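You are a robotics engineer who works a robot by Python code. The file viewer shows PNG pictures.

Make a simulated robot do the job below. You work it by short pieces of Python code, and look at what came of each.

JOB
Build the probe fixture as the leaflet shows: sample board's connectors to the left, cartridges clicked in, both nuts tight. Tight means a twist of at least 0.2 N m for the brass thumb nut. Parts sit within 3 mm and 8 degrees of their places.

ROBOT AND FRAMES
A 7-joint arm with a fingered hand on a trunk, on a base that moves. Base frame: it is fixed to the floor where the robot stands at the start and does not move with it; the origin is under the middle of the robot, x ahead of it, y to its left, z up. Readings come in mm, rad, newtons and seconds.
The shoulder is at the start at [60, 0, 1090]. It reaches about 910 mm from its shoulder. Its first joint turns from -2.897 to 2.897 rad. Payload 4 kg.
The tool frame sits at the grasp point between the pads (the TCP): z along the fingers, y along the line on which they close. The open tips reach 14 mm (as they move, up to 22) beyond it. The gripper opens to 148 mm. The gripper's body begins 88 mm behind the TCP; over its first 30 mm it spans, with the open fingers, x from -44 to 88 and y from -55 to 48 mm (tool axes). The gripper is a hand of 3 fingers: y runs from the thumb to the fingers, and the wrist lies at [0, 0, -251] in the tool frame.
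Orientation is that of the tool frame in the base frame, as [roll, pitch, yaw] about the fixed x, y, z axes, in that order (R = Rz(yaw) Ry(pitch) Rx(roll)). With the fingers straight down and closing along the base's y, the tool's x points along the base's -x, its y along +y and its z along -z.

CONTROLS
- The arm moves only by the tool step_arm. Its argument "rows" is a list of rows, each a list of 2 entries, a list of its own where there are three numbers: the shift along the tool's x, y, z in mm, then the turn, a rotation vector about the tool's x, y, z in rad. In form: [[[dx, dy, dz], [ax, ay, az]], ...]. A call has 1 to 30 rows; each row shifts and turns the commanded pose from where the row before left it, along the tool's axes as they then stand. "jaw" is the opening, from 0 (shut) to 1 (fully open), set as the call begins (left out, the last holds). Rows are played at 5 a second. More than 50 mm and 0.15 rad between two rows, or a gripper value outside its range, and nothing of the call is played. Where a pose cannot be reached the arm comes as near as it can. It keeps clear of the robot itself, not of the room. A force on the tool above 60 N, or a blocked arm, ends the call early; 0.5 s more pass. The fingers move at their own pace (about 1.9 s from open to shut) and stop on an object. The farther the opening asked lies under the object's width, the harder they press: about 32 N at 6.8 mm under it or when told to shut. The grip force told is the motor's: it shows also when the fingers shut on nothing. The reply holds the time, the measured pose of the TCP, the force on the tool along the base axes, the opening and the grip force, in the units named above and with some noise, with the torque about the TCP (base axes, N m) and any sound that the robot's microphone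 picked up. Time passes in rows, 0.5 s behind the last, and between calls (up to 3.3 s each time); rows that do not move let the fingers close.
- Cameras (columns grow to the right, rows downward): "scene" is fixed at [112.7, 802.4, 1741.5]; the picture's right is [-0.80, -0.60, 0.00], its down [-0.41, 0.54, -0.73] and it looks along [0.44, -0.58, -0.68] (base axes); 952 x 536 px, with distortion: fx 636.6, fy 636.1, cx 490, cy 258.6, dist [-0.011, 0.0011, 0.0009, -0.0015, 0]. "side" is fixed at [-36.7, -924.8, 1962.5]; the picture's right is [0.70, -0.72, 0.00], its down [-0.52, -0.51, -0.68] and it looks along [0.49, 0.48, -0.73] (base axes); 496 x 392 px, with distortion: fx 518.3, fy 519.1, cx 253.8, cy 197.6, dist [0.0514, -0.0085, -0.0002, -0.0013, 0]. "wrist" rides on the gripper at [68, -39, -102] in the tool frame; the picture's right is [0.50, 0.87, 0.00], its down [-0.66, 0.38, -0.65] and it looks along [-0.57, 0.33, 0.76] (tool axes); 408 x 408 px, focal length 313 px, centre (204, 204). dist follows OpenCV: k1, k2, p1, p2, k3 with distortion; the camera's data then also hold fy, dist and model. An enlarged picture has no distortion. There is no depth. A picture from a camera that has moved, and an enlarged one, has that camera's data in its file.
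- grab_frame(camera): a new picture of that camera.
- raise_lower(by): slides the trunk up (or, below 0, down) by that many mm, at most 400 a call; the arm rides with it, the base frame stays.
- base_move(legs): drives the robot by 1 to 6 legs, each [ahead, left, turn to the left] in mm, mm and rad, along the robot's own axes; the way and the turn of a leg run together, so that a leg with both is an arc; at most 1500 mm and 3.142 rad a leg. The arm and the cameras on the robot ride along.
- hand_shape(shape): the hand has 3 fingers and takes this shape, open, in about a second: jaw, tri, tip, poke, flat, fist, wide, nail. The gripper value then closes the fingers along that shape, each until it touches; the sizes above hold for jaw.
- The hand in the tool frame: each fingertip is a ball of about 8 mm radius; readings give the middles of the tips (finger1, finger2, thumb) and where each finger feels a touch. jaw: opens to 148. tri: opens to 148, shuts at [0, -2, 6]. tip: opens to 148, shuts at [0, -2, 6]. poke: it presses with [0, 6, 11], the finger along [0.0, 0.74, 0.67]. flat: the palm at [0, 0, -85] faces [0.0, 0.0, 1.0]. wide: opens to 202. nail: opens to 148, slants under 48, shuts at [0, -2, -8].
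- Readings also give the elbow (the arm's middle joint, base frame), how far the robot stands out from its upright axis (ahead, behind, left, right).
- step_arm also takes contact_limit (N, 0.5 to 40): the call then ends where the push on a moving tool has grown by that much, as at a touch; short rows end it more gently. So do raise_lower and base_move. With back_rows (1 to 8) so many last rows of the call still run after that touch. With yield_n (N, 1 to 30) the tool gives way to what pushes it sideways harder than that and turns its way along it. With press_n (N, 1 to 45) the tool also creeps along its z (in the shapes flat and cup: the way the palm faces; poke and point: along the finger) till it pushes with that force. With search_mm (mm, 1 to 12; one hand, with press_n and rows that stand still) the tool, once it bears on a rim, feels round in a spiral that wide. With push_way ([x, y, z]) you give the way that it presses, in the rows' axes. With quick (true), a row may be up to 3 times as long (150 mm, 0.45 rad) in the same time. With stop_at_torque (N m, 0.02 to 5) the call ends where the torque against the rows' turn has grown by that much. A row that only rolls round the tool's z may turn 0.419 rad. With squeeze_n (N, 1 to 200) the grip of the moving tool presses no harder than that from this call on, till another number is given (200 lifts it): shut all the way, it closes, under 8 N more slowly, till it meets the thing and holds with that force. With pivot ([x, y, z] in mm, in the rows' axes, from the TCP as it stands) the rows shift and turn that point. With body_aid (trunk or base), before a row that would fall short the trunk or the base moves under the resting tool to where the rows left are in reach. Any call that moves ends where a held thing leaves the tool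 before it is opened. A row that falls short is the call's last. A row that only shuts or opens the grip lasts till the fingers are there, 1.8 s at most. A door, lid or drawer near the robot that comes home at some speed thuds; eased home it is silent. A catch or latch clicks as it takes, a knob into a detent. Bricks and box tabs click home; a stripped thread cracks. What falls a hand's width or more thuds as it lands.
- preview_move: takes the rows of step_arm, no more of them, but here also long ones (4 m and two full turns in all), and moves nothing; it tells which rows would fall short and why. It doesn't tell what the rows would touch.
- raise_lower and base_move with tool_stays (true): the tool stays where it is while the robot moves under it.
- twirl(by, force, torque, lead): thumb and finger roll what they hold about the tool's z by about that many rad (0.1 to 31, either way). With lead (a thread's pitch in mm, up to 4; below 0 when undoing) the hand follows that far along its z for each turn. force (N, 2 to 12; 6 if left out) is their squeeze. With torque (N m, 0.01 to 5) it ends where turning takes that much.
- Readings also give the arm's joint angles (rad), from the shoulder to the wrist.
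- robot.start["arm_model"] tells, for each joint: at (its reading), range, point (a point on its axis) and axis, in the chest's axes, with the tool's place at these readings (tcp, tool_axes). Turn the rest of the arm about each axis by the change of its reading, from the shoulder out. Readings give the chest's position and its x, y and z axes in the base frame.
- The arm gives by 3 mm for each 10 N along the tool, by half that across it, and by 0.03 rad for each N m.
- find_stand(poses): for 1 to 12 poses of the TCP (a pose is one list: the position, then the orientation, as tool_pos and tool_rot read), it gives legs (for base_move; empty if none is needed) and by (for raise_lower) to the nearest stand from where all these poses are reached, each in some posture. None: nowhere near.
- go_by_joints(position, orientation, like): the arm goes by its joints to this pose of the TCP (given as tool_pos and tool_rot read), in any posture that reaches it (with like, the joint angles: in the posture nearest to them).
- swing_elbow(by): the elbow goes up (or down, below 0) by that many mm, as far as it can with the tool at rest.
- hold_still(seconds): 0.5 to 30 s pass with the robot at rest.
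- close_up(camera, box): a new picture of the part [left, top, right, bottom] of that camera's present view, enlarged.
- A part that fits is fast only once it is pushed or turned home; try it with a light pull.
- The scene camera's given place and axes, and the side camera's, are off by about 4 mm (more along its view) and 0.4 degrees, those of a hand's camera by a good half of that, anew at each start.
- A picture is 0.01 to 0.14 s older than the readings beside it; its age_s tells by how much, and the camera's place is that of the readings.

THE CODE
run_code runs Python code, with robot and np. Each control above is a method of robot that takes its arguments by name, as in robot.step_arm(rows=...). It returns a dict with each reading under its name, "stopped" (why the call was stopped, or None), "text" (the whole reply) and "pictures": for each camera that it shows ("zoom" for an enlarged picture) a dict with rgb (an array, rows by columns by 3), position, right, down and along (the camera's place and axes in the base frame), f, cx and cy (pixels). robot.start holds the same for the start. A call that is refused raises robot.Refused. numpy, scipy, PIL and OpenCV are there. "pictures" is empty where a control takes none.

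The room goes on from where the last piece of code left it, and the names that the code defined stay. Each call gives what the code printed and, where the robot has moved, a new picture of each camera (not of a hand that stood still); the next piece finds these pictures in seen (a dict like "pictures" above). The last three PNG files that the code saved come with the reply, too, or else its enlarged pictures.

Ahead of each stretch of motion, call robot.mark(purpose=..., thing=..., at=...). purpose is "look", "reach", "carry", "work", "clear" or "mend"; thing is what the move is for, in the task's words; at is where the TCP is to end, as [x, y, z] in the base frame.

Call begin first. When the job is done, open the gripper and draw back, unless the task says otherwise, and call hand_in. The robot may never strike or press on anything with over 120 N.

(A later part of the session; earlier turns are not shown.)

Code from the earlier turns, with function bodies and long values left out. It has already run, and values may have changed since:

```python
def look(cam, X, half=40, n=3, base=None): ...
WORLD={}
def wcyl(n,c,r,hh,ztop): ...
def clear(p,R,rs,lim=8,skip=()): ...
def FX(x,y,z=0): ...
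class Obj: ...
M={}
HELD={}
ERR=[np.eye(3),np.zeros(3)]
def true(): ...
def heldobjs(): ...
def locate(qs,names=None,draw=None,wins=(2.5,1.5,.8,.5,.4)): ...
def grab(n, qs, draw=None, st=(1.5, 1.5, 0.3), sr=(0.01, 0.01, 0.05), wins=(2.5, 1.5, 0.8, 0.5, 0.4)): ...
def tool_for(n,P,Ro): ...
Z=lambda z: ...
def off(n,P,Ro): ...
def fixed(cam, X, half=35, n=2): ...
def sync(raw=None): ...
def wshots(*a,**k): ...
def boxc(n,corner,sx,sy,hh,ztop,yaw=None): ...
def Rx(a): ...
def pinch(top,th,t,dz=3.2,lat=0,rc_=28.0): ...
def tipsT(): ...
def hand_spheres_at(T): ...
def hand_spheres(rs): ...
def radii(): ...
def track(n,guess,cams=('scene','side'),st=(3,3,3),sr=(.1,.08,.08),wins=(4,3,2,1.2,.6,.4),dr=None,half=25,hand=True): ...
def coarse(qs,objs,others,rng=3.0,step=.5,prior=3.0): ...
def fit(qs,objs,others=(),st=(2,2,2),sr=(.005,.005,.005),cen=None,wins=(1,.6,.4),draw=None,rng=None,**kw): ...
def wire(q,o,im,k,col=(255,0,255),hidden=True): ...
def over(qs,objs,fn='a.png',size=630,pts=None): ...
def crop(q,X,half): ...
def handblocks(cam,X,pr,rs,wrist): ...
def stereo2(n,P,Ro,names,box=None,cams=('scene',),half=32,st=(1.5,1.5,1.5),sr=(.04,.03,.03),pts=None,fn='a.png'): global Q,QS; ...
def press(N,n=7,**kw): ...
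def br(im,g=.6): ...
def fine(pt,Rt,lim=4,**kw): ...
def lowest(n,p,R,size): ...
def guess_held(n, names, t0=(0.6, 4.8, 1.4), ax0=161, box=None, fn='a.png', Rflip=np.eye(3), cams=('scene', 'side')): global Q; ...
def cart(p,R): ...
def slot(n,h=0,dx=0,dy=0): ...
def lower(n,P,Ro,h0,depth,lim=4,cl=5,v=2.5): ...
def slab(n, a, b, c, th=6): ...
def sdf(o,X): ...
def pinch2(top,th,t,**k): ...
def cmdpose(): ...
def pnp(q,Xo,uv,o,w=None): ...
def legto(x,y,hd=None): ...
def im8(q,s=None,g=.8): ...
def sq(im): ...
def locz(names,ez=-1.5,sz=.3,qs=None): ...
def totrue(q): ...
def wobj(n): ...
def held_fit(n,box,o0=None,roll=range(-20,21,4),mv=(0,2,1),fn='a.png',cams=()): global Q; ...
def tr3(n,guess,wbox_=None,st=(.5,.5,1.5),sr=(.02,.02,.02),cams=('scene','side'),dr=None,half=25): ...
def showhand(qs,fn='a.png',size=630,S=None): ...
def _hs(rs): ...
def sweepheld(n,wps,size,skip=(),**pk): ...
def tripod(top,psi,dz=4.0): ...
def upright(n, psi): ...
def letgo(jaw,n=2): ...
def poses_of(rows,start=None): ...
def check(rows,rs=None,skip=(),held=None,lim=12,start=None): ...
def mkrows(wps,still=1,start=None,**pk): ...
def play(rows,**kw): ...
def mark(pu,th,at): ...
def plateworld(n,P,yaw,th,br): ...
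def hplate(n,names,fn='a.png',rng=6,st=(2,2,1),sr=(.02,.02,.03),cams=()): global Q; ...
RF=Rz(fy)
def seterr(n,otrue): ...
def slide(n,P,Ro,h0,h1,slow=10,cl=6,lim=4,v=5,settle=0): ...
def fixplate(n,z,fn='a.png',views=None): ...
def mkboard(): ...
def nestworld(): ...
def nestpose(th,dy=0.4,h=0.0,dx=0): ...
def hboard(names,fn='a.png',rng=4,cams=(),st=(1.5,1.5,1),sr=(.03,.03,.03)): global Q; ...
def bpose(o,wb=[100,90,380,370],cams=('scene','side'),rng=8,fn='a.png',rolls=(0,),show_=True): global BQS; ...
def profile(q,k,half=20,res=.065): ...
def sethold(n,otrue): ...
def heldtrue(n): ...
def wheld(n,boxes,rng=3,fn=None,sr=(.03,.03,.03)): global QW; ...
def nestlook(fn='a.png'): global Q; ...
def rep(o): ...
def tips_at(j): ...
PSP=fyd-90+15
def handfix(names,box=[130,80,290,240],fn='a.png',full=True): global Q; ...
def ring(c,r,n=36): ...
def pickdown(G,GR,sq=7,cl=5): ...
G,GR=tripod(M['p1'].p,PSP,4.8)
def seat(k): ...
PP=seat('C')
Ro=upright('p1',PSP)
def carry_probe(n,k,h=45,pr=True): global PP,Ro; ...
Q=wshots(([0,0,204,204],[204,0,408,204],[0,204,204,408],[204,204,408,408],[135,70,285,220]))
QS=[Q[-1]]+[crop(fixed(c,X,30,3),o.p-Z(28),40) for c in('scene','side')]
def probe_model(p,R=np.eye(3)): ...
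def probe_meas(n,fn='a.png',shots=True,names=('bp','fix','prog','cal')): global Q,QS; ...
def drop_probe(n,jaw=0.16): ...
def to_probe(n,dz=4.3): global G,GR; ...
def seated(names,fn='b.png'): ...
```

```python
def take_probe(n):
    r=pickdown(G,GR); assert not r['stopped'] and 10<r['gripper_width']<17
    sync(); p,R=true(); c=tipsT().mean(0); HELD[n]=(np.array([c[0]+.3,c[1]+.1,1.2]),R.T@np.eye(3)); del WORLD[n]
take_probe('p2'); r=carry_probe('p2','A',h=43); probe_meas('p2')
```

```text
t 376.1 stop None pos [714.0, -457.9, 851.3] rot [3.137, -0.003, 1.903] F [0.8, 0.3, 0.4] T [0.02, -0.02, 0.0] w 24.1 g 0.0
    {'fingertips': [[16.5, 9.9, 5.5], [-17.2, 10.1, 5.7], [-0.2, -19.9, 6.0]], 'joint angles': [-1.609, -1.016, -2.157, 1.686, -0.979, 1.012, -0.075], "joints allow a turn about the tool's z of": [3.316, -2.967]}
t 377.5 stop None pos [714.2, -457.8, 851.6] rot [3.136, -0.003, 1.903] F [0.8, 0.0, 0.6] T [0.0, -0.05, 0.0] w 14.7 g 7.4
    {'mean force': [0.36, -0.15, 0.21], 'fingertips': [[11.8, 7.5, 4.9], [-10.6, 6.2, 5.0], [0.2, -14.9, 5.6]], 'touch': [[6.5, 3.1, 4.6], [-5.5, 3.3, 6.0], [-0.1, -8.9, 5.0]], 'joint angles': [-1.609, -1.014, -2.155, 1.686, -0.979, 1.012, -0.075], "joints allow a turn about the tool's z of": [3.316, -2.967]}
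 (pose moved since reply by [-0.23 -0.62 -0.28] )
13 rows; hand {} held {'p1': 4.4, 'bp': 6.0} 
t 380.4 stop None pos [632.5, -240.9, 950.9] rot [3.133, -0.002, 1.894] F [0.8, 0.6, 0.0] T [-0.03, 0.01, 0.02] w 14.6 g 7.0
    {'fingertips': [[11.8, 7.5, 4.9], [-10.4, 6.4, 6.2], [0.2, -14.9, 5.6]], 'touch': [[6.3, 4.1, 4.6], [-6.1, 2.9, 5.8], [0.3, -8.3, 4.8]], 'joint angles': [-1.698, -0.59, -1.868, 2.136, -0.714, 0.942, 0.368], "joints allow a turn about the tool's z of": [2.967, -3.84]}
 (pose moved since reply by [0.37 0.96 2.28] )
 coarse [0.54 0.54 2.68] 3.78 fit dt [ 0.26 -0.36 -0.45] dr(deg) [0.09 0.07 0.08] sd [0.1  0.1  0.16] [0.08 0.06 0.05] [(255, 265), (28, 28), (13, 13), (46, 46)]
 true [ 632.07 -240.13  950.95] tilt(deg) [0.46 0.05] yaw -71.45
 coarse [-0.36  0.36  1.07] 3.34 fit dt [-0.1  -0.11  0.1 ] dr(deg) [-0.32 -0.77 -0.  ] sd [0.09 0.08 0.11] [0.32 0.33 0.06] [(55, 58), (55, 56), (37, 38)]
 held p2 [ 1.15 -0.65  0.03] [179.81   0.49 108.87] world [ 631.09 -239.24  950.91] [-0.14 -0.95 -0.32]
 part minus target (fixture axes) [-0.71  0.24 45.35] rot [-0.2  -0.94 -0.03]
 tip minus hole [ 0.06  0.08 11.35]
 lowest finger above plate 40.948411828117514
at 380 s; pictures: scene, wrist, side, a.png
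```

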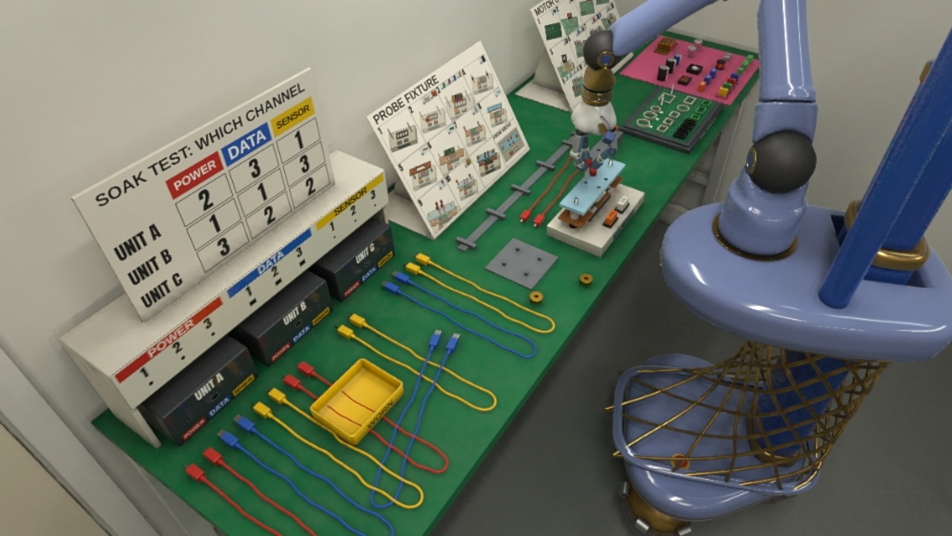

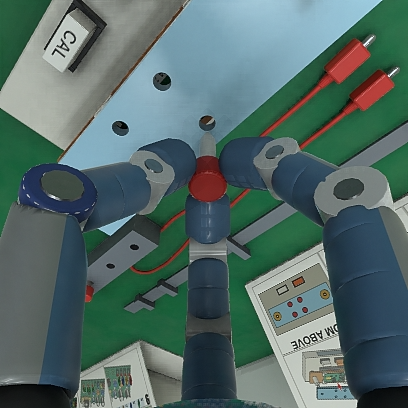

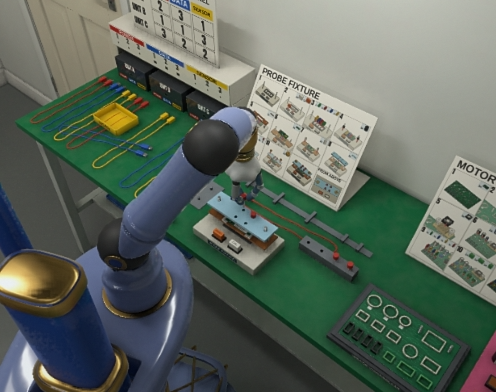

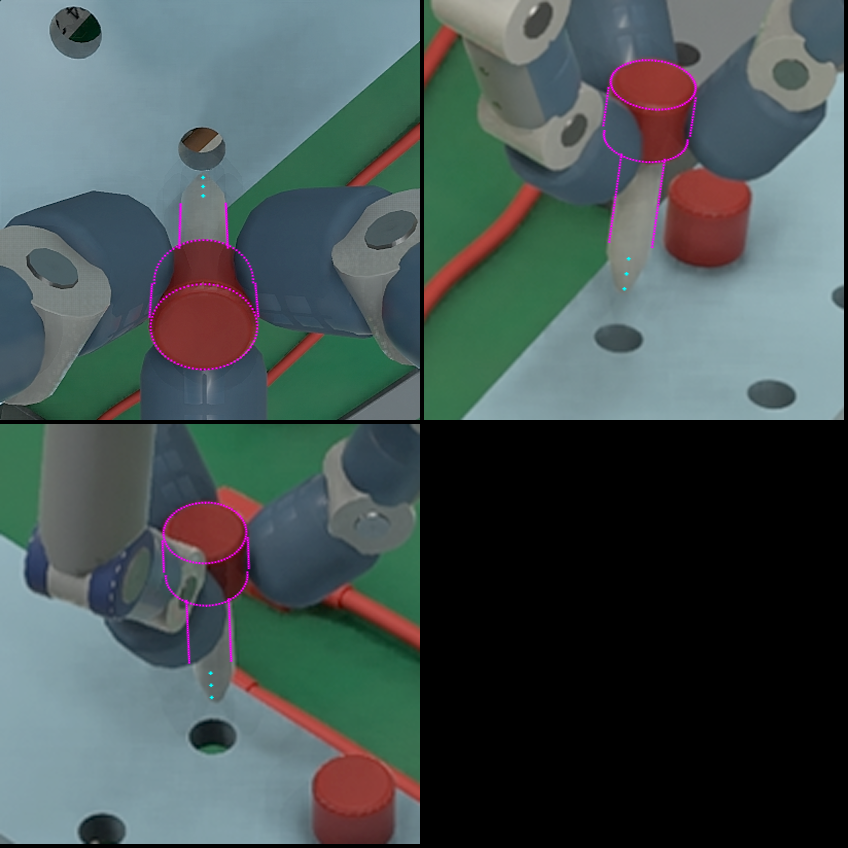

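```python
def put_probe(n,gap=0.9):
    p,R=true(); t,Rr=HELD[n]; h=(p+R@t-PP)[2]
    low=(p+tipsT()@R.T)[:,2].min()-11.3-M['bp'].p[2]
    h1=h-low+gap
    pt,Rt=tool_for(n,PP+Z(h1),Ro); print(' end clearance',clear(pt,Rt,tips_at(.16),8,skip=('bp',)))
    r=slide(n,PP,Ro,h-4,h1,slow=0,cl=4,v=5); probe_meas(n); return r
r=put_probe('p2')
```

```text
end clearance {'p1': (7.2, 'f2')}
t 382.5 stop None pos [632.6, -239.0, 910.8] rot [-3.129, -0.011, 1.895] F [0.6, 0.2, 0.4] T [0.0, 0.03, -0.02] w 14.4 g 6.7
    {'fingertips': [[11.8, 7.5, 4.9], [-10.4, 6.4, 6.2], [0.2, -14.9, 5.6]], 'touch': [[6.6, 4.4, 4.8], [-7.1, 3.4, 5.7], [0.1, -9.1, 5.2]], 'joint angles': [-1.796, -0.667, -1.986, 2.149, -0.805, 0.887, 0.431], "joints allow a turn about the tool's z of": [2.967, -3.84]}
 (pose moved since reply by [-0.75 -0.96  1.32] )
 coarse [-0.54 -0.54  0.54] 3.38 fit dt [-0.12 -0.16 -0.3 ] dr(deg) [-0.02  0.07  0.06] sd [0.05 0.05 0.1 ] [0.06 0.05 0.04] [(213, 236), (18, 18), (17, 17), (22, 22)]
 true [ 632.5  -239.26  911.88] tilt(deg) [-0.88  0.28] yaw -71.37
 coarse [ 0.36 -0.36 -0.36] 3.47 fit dt [-0.19  0.01  0.27] dr(deg) [0.52 0.18 0.  ] sd [0.09 0.08 0.12] [0.69 0.63 0.06] [(36, 38), (33, 34), (32, 32)]
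 held p2 [ 0.77 -0.6   0.11] [-179.67    0.31  108.87] world [ 631.69 -238.72  911.79] [ 0.61  0.57 -0.23]
 part minus target (fixture axes) [-0.08  0.72  6.22] rot [0.64 0.52 0.05]
 tip minus hole [ -0.51   1.25 -27.78]
 lowest finger above plate 1.6368839167156466
at 382 s; pictures: scene, wrist, side, a.png
```

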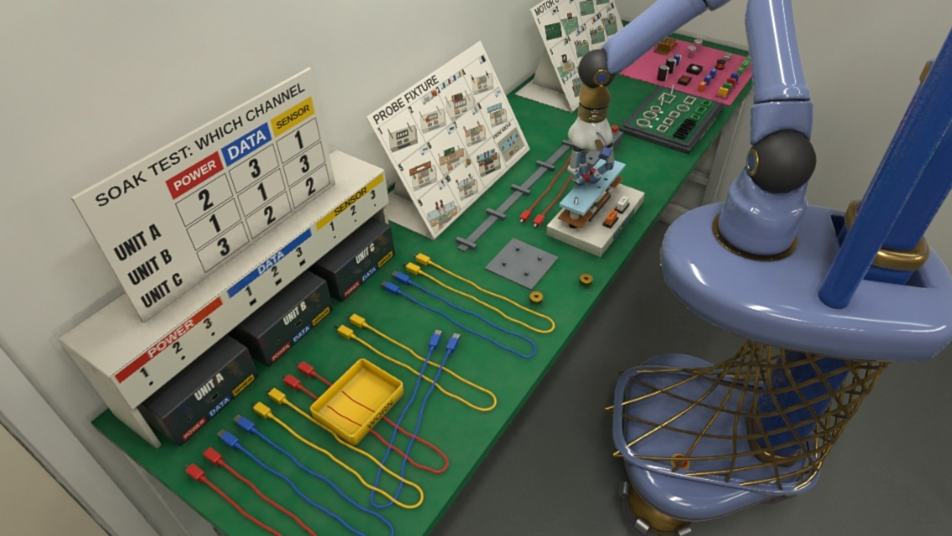

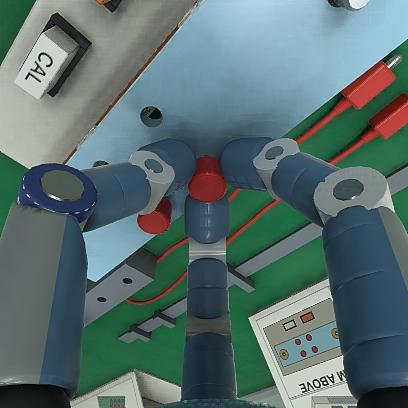

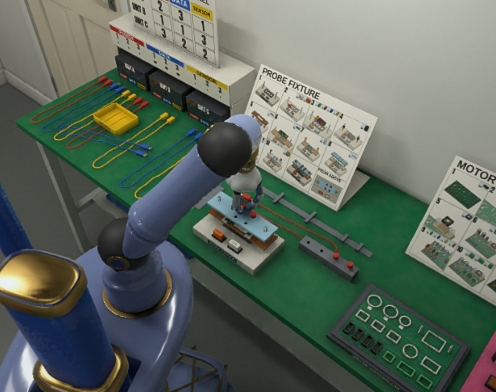

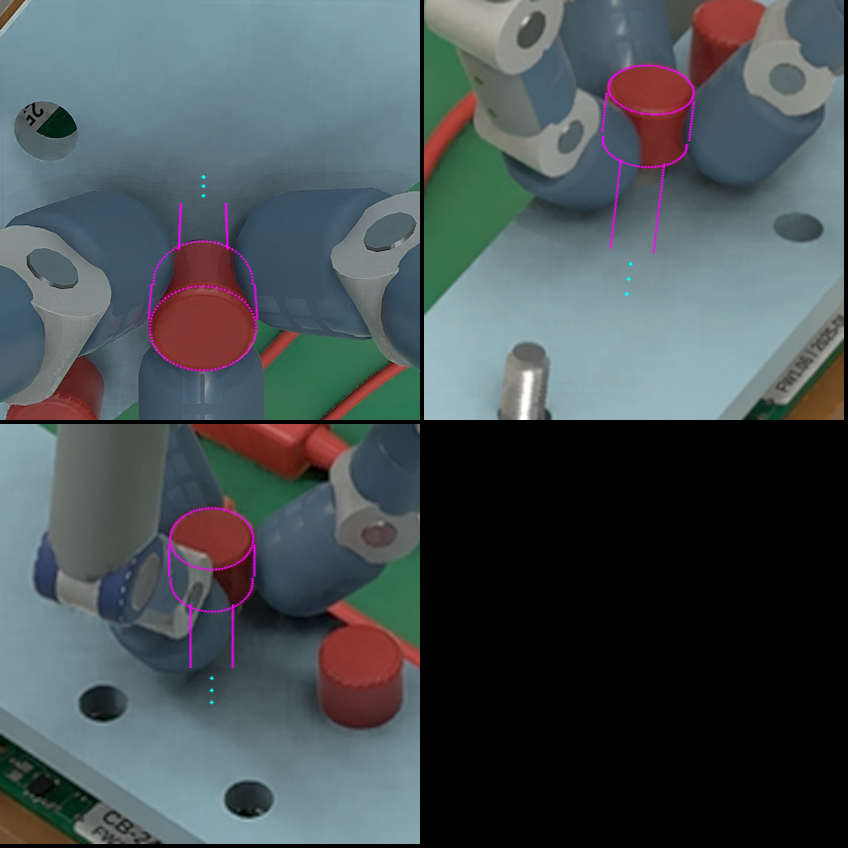

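```python
drop_probe('p2'); to_probe('p3',dz=4.0); qs=seated(['p1','p2'])
```

```text
t 383.8 stop None pos [632.6, -239.1, 911.0] rot [-3.129, -0.011, 1.895] F [0.2, -0.1, 0.0] T [-0.02, -0.02, 0.01] w 22.8 g 0.1
    {'mean force': [-0.01, 0.3, -0.2], 'fingertips': [[17.6, 9.9, 5.5], [-16.8, 10.1, 6.2], [-0.3, -18.7, 6.1]], 'joint angles': [-1.794, -0.667, -1.984, 2.149, -0.805, 0.887, 0.431], "joints allow a turn about the tool's z of": [2.967, -3.84]}
 (pose moved since reply by [-0.72 -1.    1.26] )
13 rows; hand {'p1': (8.5, 'f2'), 'p2': (3.9, 'th'), 'p3': (8.6, 'th')} held {} 
t 386.7 stop None pos [719.1, -502.9, 864.3] rot [-3.141, -0.001, 1.895] F [1.0, -0.5, 0.4] T [-0.01, -0.01, -0.03] w 22.1 g 0.1
    {'fingertips': [[17.6, 9.9, 5.5], [-16.8, 10.1, 6.2], [-0.5, -19.7, 6.2]], 'joint angles': [-1.574, -1.031, -2.154, 1.573, -0.949, 1.077, -0.197], "joints allow a turn about the tool's z of": [3.316, -2.967]}
 (pose moved since reply by [-0.39  0.23 -0.79] )
 coarse [-0.   -0.54 -0.54] 3.42 fit dt [-0.37  0.61  0.86] dr(deg) [0.21 0.09 0.14] sd [0.15 0.1  0.26] [0.16 0.2  0.1 ] [(29, 31), (29, 30), (42, 43), (99, 101)]
 true [ 719.08 -502.75  863.19] tilt(deg) [ 0.13 -0.19] yaw -71.56
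[ 0.83 -0.55 11.69]
at 387 s; pictures: scene, wrist, side, a.png, b.png
```

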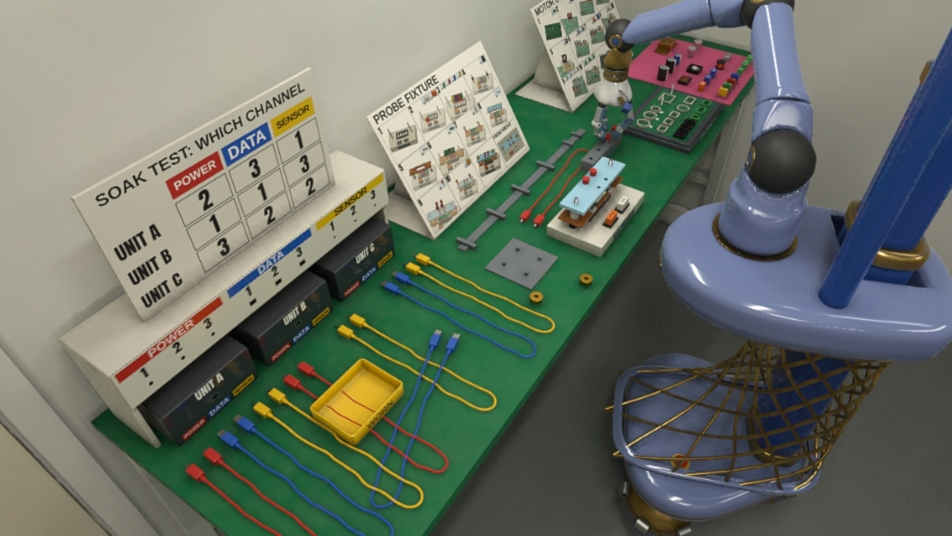

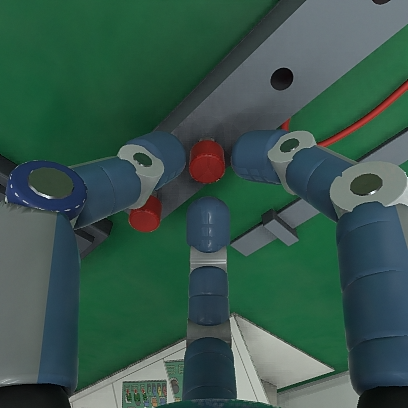

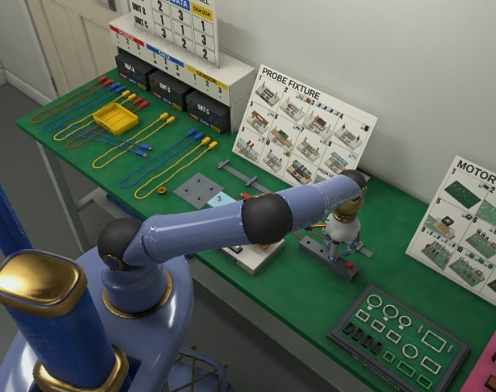

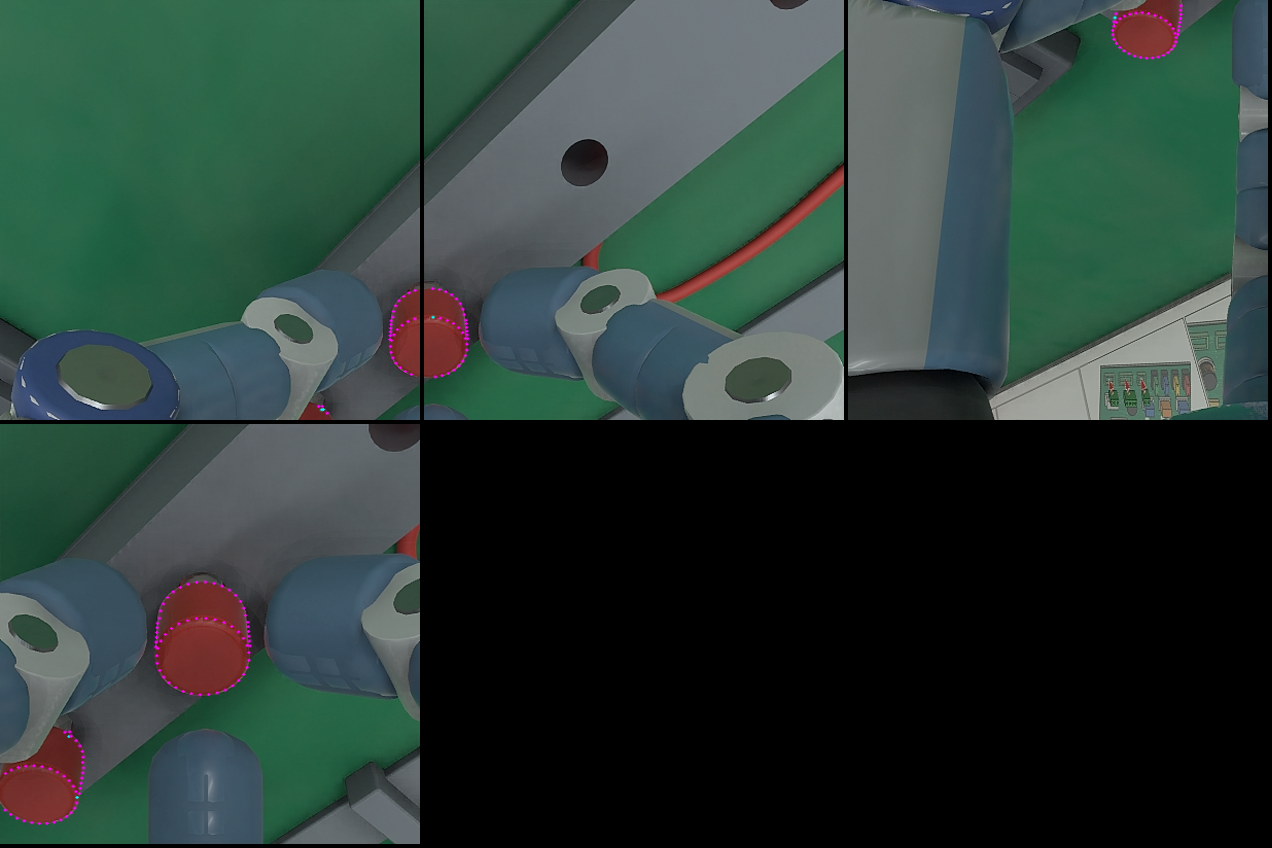

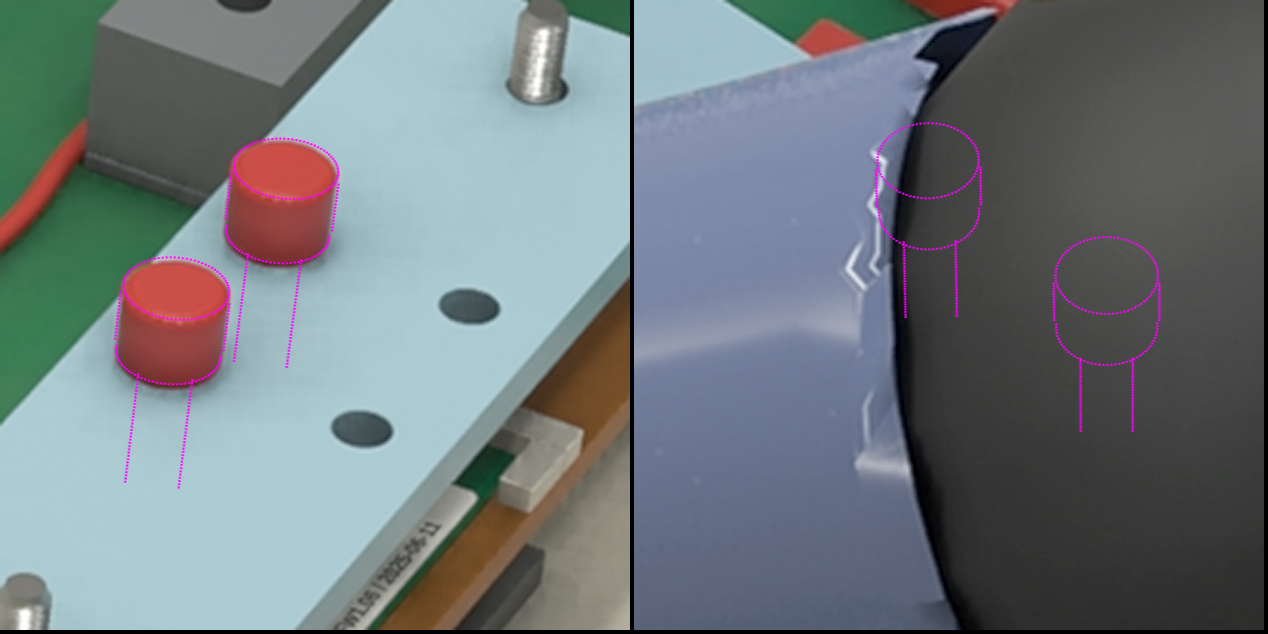

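```python
def carry_probe(n,k,h=44,up=20):
    global PP,Ro
    PP=seat(k); Ro=upright(n,PSP); p,R=true()
    pt,Rt=tool_for(n,PP+Z(h),Ro)
    u=(pt-p)*[1,1,0]; u/=np.linalg.norm(u)
    wps=[(p+Z(60),R),(np.array([p[0],p[1],pt[2]+up])+55*u,Rt),(pt+Z(up)-10*u,Rt),(pt,Rt)]
    rows=mkrows(wps,still=1,vmax=35,blend=14); ok,c=check(rows,held=(n,(8,8,48)),skip=('holder','table'))
    assert ok
    mark('carry','red probe',tool_for(n,PP+Z(4),Ro)[0])
    return play(rows)
take_probe('p3'); r=carry_probe('p3','D'); probe_meas('p3')
```

```text
t 387.7 stop None pos [718.3, -501.1, 853.2] rot [-3.141, -0.001, 1.895] F [-0.9, 0.6, 0.1] T [0.01, 0.01, 0.01] w 22.1 g 0.1
    {'fingertips': [[17.6, 9.9, 5.5], [-16.8, 10.1, 6.2], [-0.5, -19.7, 6.2]], 'joint angles': [-1.578, -1.047, -2.168, 1.58, -0.965, 1.058, -0.187], "joints allow a turn about the tool's z of": [3.316, -2.967]}
t 389.1 stop None pos [718.5, -501.3, 853.2] rot [-3.141, -0.001, 1.895] F [0.1, -0.8, 0.2] T [0.03, -0.02, 0.01] w 11.5 g 7.8
    {'mean force': [0.02, -0.17, 0.23], 'fingertips': [[13.1, 7.5, 5.0], [-11.3, 7.5, 5.9], [0.2, -12.9, 5.5]], 'touch': [[8.0, 5.1, 5.5], [-6.2, 5.0, 5.3], [-0.5, -6.8, 5.9]], 'joint angles': [-1.578, -1.047, -2.168, 1.58, -0.965, 1.058, -0.187], "joints allow a turn about the tool's z of": [3.316, -2.967]}
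 (pose moved since reply by [ 0.25 -0.9   0.62] )
14 rows; hand {} held {'bp': 9.0} 
t 392.1 stop None pos [599.0, -279.0, 952.8] rot [-3.141, -0.001, 1.895] F [-0.5, 0.0, 1.5] T [0.02, -0.01, 0.0] w 11.4 g 6.6
    {'fingertips': [[13.1, 7.5, 5.0], [-12.1, 6.5, 5.5], [0.2, -12.9, 5.5]], 'touch': [[7.1, 5.1, 4.7], [-5.6, 5.4, 6.2], [0.4, -7.1, 5.4]], 'joint angles': [-1.48, -0.511, -1.787, 2.241, -0.66, 0.897, 0.237], "joints allow a turn about the tool's z of": [3.142, -3.665]}
 (pose moved since reply by [ 0.14  0.56 -0.01] )
 coarse [-0.   -0.   -0.54] 3.77 fit dt [ 0.06 -0.27  0.34] dr(deg) [0.07 0.12 0.01] sd [0.09 0.11 0.12] [0.08 0.05 0.06] [(189, 197), (87, 88), (33, 35), (84, 86)]
 true [ 599.09 -278.17  952.98] tilt(deg) [ 0.25 -0.12] yaw -71.35
 coarse [ 0.36  0.   -0.36] 2.93 fit dt [ 0.04  0.32 -0.21] dr(deg) [-1.49  1.13 -0.  ] sd [0.11 0.08 0.12] [0.26 0.29 0.06] [(50, 52), (45, 48), (33, 35)]
 held p3 [1.14 1.28 1.77] [178.81  -1.37 108.43] world [ 599.94 -276.69  951.21] [-1.31  1.12  0.22]
 part minus target (fixture axes) [-2.14  0.82 45.64] rot [-1.24  1.19  0.06]
 tip minus hole [-3.12 -0.2  11.66]
 lowest finger above plate 43.565829546876216
at 392 s; pictures: scene, wrist, side, a.png
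```

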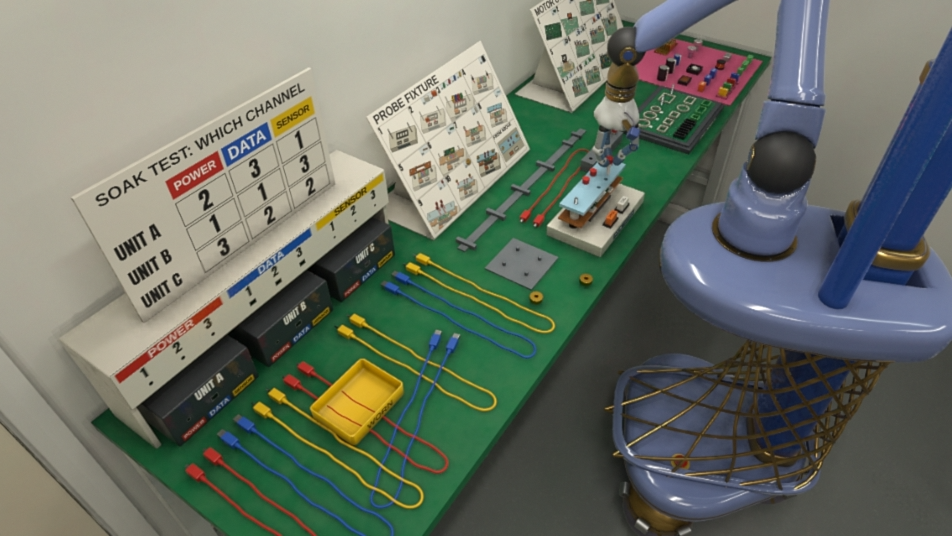

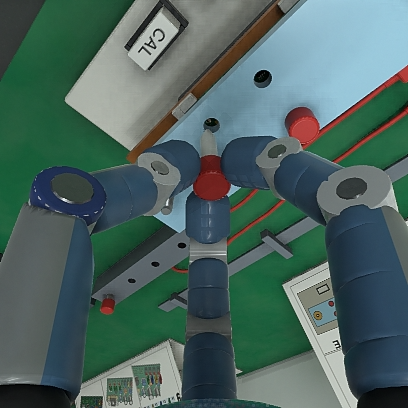

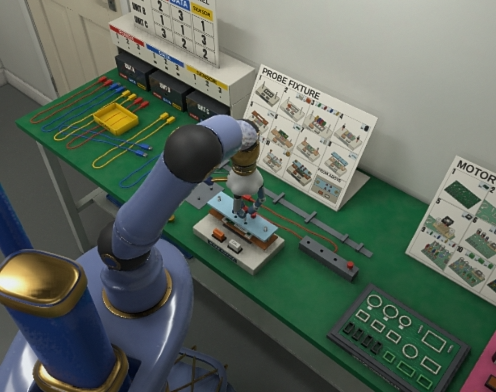

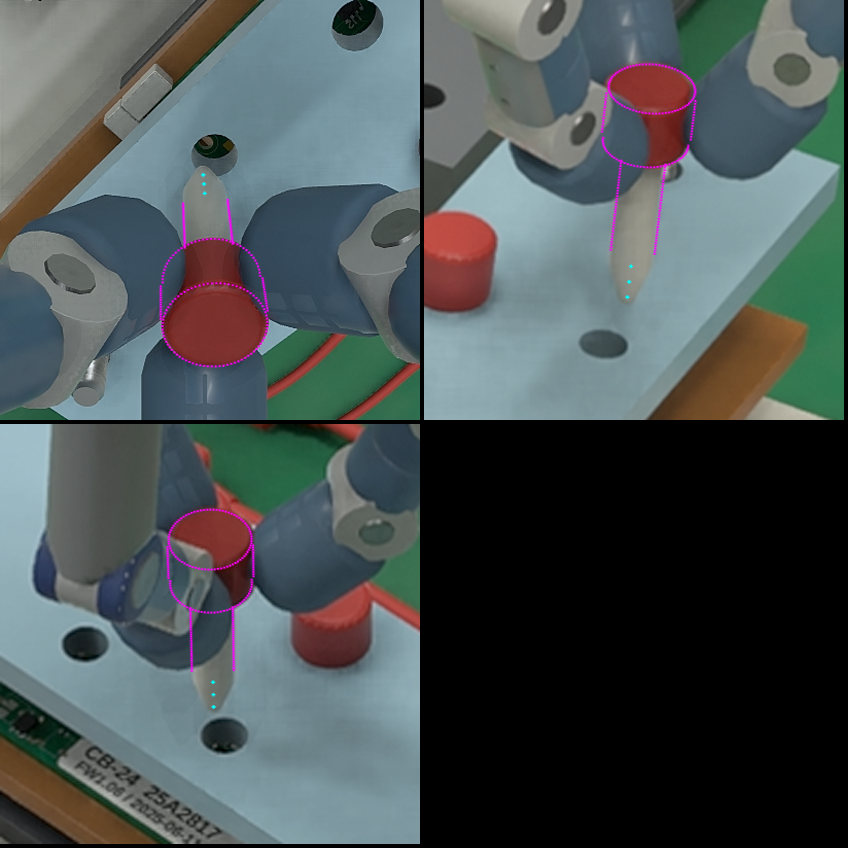

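```python
r=put_probe('p3',gap=1.2)
```

```text
end clearance {'p1': (6.0, 'f2')}
t 394.6 stop None pos [601.6, -280.5, 910.9] rot [3.121, -0.017, 1.894] F [0.6, 0.1, -0.4] T [-0.02, -0.01, 0.05] w 11.5 g 6.9
    {'fingertips': [[13.1, 7.5, 5.0], [-11.4, 7.4, 5.7], [0.2, -12.9, 5.5]], 'touch': [[7.9, 4.7, 4.5], [-6.5, 5.3, 6.4], [0.5, -6.7, 5.9]], 'joint angles': [-1.581, -0.583, -1.937, 2.279, -0.78, 0.778, 0.311], "joints allow a turn about the tool's z of": [3.142, -3.665]}
 (pose moved since reply by [0.51 0.73 0.95] )
 coarse [-0.   -0.    0.54] 3.48 fit dt [ 0.38 -0.16  0.17] dr(deg) [-0.02  0.42 -0.02] sd [0.06 0.07 0.1 ] [0.08 0.04 0.05] [(203, 210), (93, 93), (62, 63), (3, 3), (80, 81)]
 true [ 601.74 -279.61  911.14] tilt(deg) [1.36 1.29] yaw -71.4
 coarse [ 0.71 -0.36 -0.71] 3.56 fit dt [-0.08  0.11  0.27] dr(deg) [ 1.15  1.35 -0.  ] sd [0.11 0.09 0.14] [0.75 0.69 0.06] [(30, 30), (27, 29), (29, 30)]
 held p3 [0.7  1.79 2.22] [179.96  -2.71 108.43] world [ 603.27 -278.33  908.99] [1.25 1.35 0.22]
 part minus target (fixture axes) [ 1.07 -1.03  3.42] rot [1.33 1.27 0.03]
 tip minus hole [  0.03   0.06 -30.55]
 lowest finger above plate 1.3966700621505197
at 395 s; pictures: scene, wrist, side, a.png
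```

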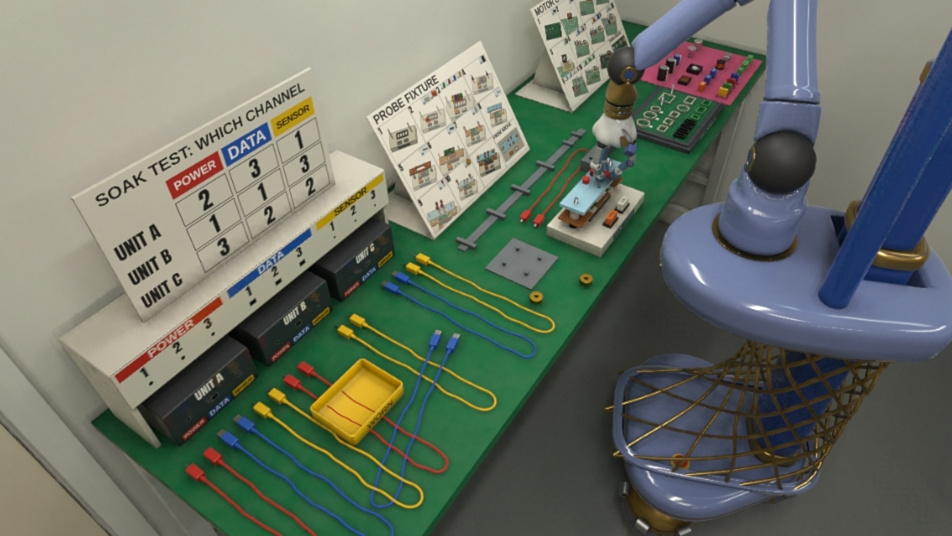

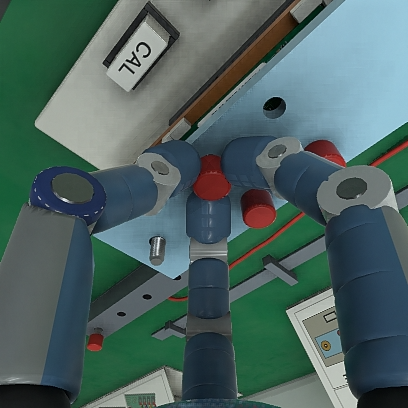

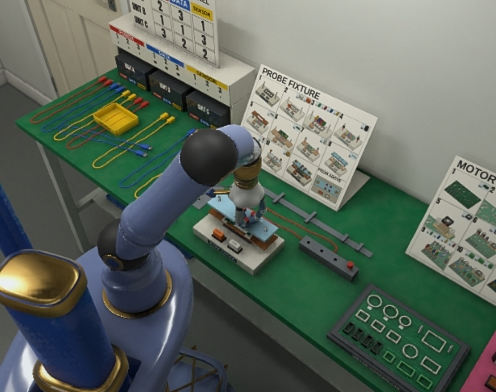

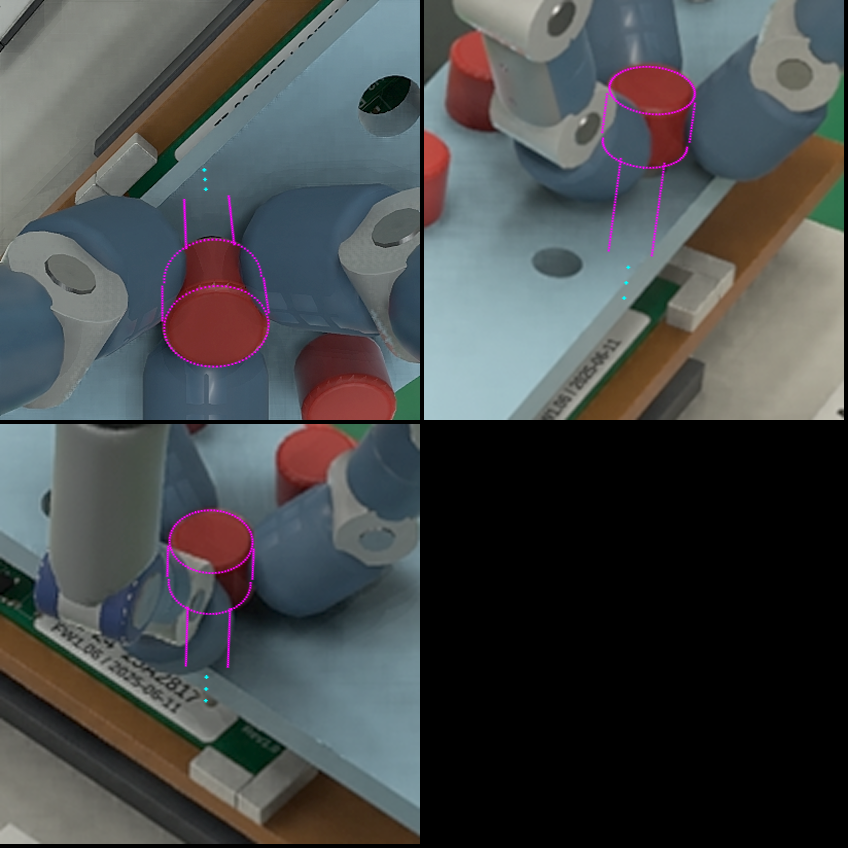

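```python
drop_probe('p3')
sync(); p,R=true(); G,GR=tripod(M['p4'].p,PSP,4.5)
u=(G-p)*[1,1,0]; u/=np.linalg.norm(u)
wps=[(np.array([p[0]+1,p[1]+1,940.]),GR),(np.array([G[0],G[1],935.])-45*u,GR),(G+Z(45),GR),(G+Z(16),GR)]
rows=mkrows(wps,still=1,blend=14); ok,c=check(rows,skip=('bp',)); assert ok and c>1.
mark('reach','red probe',G); r=play(rows)
Q=wshots(([135,80,285,230],))
o=M['p4'].moved(ERR[0].T@(M['p4'].p-ERR[1]),ERR[0].T@M['p4'].R)
oth=[M['holder'].moved(ERR[0].T@(M['holder'].p-ERR[1]),ERR[0].T@M['holder'].R)]
ERR[0]=np.eye(3); ERR[1]=np.array([0.3,0.2,-0.4])
o=M['p4'].moved(M['p4'].p-ERR[1],M['p4'].R)
Rd,t=fit([Q[-1]],[o],oth,st=(2,2,.4),sr=(.001,.001,.001),wins=(2,1.5,.8,.5,.4)); o2=o.moved(Rd@o.p+t,Rd@o.R); ERR[1]=M['p4'].p-o2.p
print(ERR[1],true()[0]-G)
qs=[crop(look(c,M['p4'].p,30,3),M['p4'].p,40) for c in('scene','side')]
p,R=true()
over([totrue(Q[-1])]+qs,[M['p4']],'a.png',420,pts=p+tipsT()@R.T)
qs=seated(['p1','p2','p3'])
```

```text
t 395.8 stop None pos [601.6, -280.5, 911.0] rot [3.121, -0.017, 1.894] F [0.1, -0.3, 0.7] T [-0.02, 0.03, -0.06] w 22.1 g 0.2
    {'mean force': [-0.07, 0.04, 0.04], 'fingertips': [[16.5, 9.7, 5.6], [-16.5, 10.2, 6.6], [-0.3, -18.7, 5.6]], 'joint angles': [-1.581, -0.581, -1.937, 2.279, -0.78, 0.778, 0.311], "joints allow a turn about the tool's z of": [3.142, -3.665]}
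 (pose moved since reply by [0.61 0.73 0.85] )
13 rows; hand {'p1': (5.6, 'f2'), 'p2': (10.9, 'f1'), 'p3': (3.0, 'f1'), 'p4': (8.2, 'f1')} held {} 
t 398.6 stop None pos [721.8, -546.8, 867.7] rot [-3.136, -0.006, 1.9] F [0.9, 0.5, -1.1] T [-0.01, -0.02, -0.02] w 23.2 g 0.0
    {'fingertips': [[16.5, 9.7, 5.6], [-18.1, 9.2, 5.0], [-0.3, -18.7, 5.6]], 'joint angles': [-1.56, -1.077, -2.166, 1.436, -0.934, 1.138, -0.325], "joints allow a turn about the tool's z of": [3.491, -2.793]}
 (pose moved since reply by [-1.23 -0.43 -0.82] )
 coarse [-1.14 -0.   -0.  ] 3.58 fit dt [0.   0.4  0.07] dr(deg) [-0.  0. -0.] sd [0.16 0.14 0.32] [0.06 0.06 0.06] [(54, 54)]
[ 1.44 -0.2  -0.47] [ 1.21 -0.25 15.02]
at 399 s; pictures: scene, wrist, side, a.png, b.png
```

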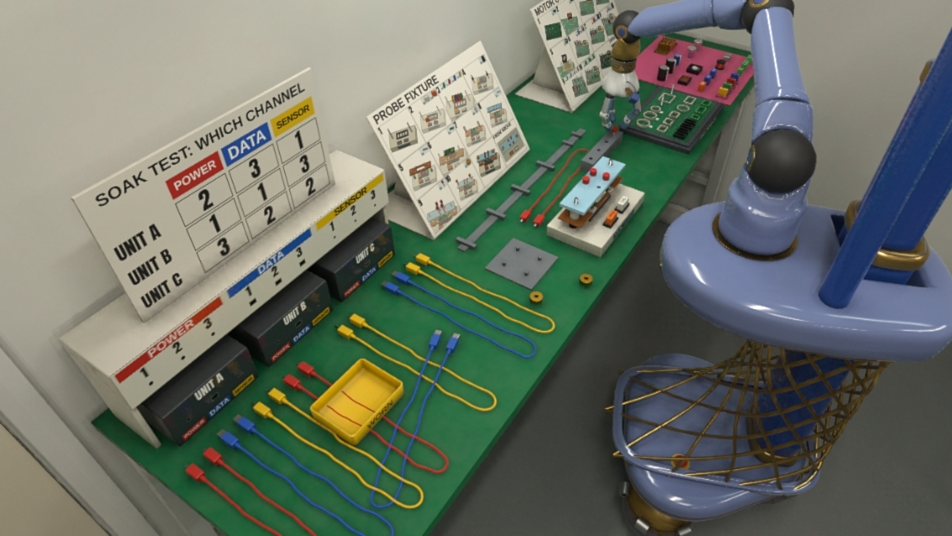

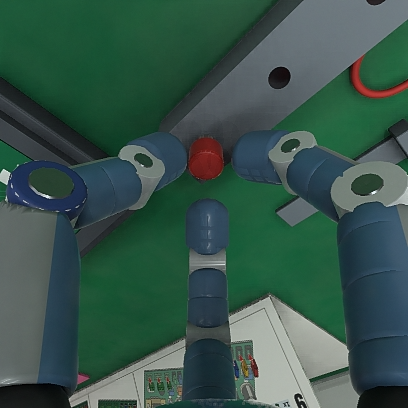

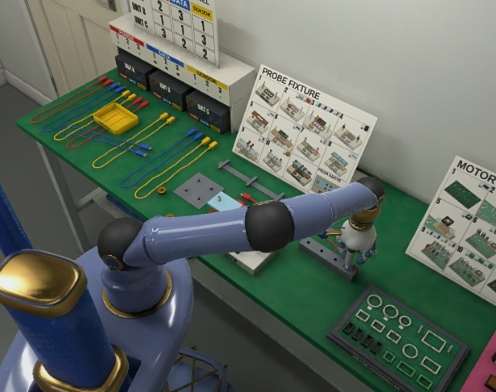

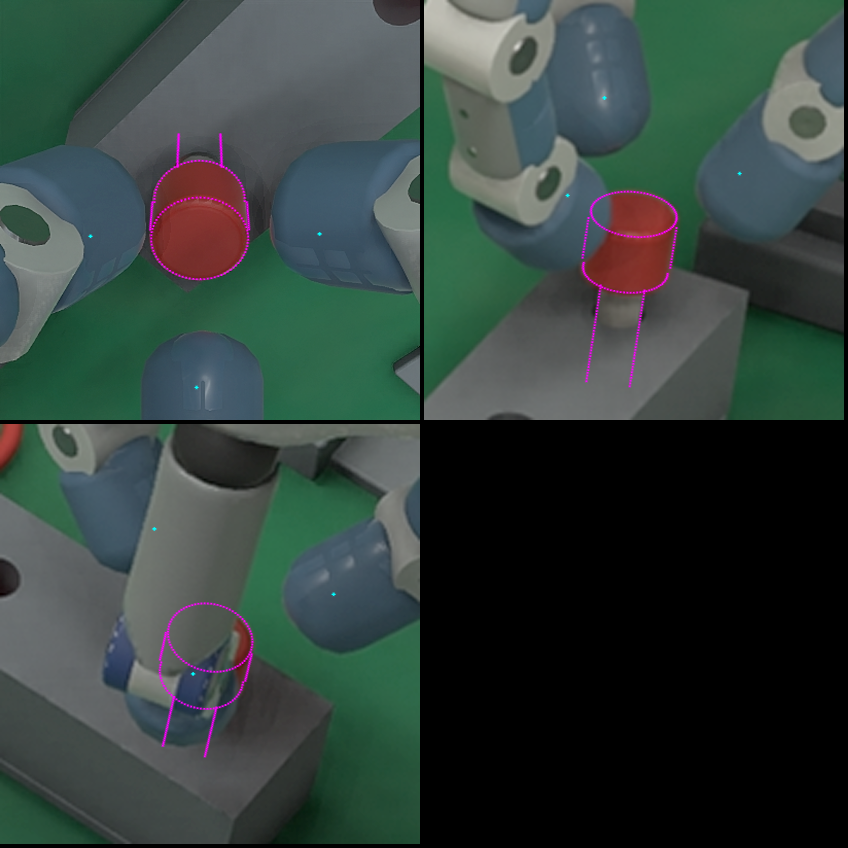

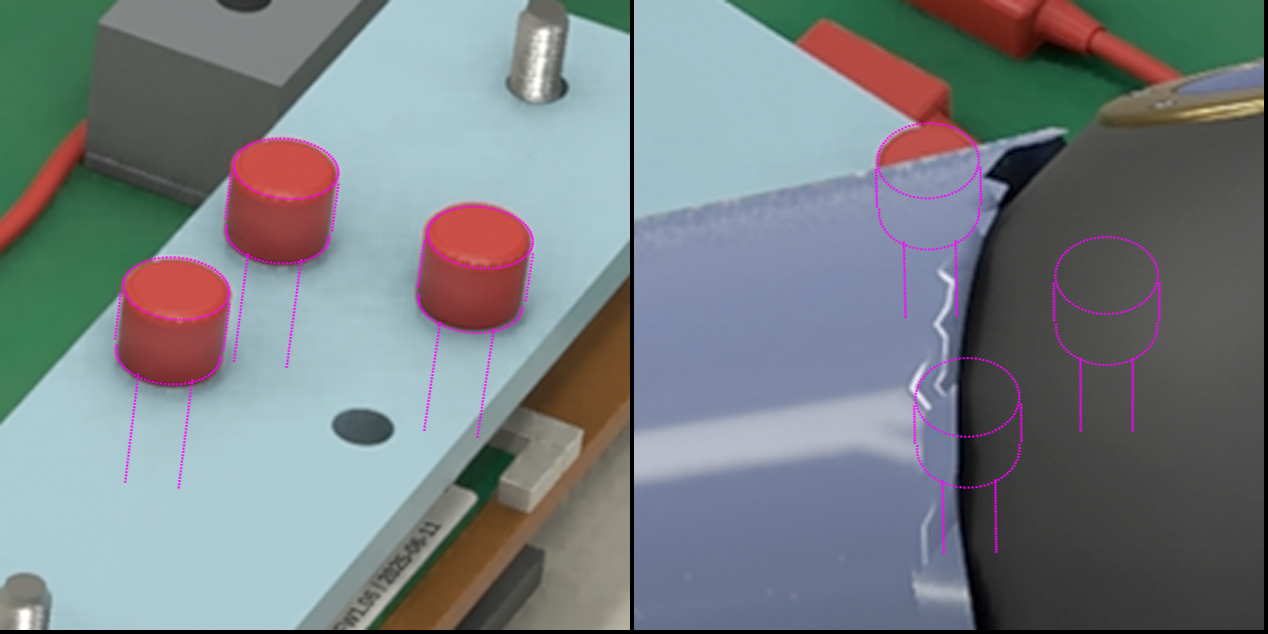

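```python
qs=[look('scene',FX(0,50,55),45,3),look('scene',FX(0,-50,55),45,3)]
for q in qs: q['pr']=true(); q['rs']=radii()
Rd,t=fit(qs,[M['bp']],[M[k] for k in M if k!='bp'],st=(1,1,.01),sr=(.0005,.0005,.006),wins=(1,.6,.4,.3)); M['bp']=M['bp'].moved(Rd@M['bp'].p+t,Rd@M['bp'].R); print((M['bp'].p-FX(0,0,0))@RF)
take_probe('p4'); r=carry_probe('p4','B'); probe_meas('p4')
```

```text
coarse [0.   0.   0.36] 4.34 fit dt [-0.03 -0.04  0.  ] dr(deg) [-0.02 -0.01  0.1 ] sd [0.03 0.05 0.01] [0.02 0.03 0.03] [(268, 270), (266, 270)]
[-0.54 -0.35 63.74]
t 399.6 stop None pos [720.9, -548.9, 851.3] rot [-3.139, 0.003, 1.897] F [0.4, -0.4, -0.1] T [0.0, 0.02, 0.01] w 23.2 g 0.0
    {'fingertips': [[16.5, 9.7, 5.6], [-18.1, 9.2, 5.0], [-0.3, -18.7, 5.6]], 'joint angles': [-1.569, -1.086, -2.203, 1.454, -0.941, 1.087, -0.316], "joints allow a turn about the tool's z of": [3.491, -2.793]}
t 400.9 stop None pos [720.7, -548.9, 851.4] rot [-3.139, 0.003, 1.897] F [-0.3, 0.2, -0.6] T [-0.03, 0.0, 0.03] w 13.4 g 7.4
    {'mean force': [-0.19, -0.13, 0.16], 'fingertips': [[11.8, 7.3, 5.8], [-13.5, 7.4, 5.4], [0.1, -12.3, 4.8]], 'touch': [[6.6, 4.6, 5.1], [-6.8, 4.9, 5.1], [-0.6, -6.4, 6.2]], 'joint angles': [-1.569, -1.086, -2.203, 1.454, -0.941, 1.087, -0.316], "joints allow a turn about the tool's z of": [3.491, -2.793]}
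 (pose moved since reply by [0.06 0.84 1.4 ] )
16 rows; hand {} held {'bp': 9.4} 
t 404.3 stop None pos [597.6, -239.0, 950.2] rot [-3.141, 0.002, 1.895] F [-0.5, 1.0, 0.0] T [0.0, 0.02, 0.0] w 12.9 g 7.0
    {'fingertips': [[11.8, 7.3, 5.8], [-13.5, 7.4, 5.4], [0.1, -12.3, 4.8]], 'touch': [[6.4, 5.0, 4.4], [-7.5, 5.3, 5.0], [-0.7, -6.2, 5.6]], 'joint angles': [-1.611, -0.476, -1.82, 2.25, -0.623, 0.869, 0.321], "joints allow a turn about the tool's z of": [3.142, -3.84]}
 (pose moved since reply by [-1.53 -0.67  1.04] )
 coarse [-1.07 -0.54 -0.54] 3.68 fit dt [0.32 0.18 0.32] dr(deg) [ 0.03  0.25 -0.05] sd [0.08 0.11 0.09] [0.07 0.04 0.04] [(298, 315), (95, 98), (59, 59), (81, 81)]
 true [ 596.81 -239.32  951.46] tilt(deg) [ 0.24 -0.21] yaw -71.3
 coarse [0.71 0.36 0.36] 3.37 fit dt [ 0.59  0.03 -0.08] dr(deg) [-0.48  0.96 -0.  ] sd [0.11 0.08 0.13] [0.26 0.3  0.06] [(46, 46), (43, 48), (40, 41)]
 held p4 [-0.29  2.26  0.92] [179.78  -1.02 108.7 ] world [ 599.05 -238.87  950.54] [-0.43  0.79 -0.01]
 part minus target (fixture axes) [-0.63  2.66 44.62] rot [-0.38  0.81  0.11]
 tip minus hole [-1.3   2.35 10.62]
 lowest finger above plate 41.39548446599588
at 404 s; pictures: scene, wrist, side, a.png
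```

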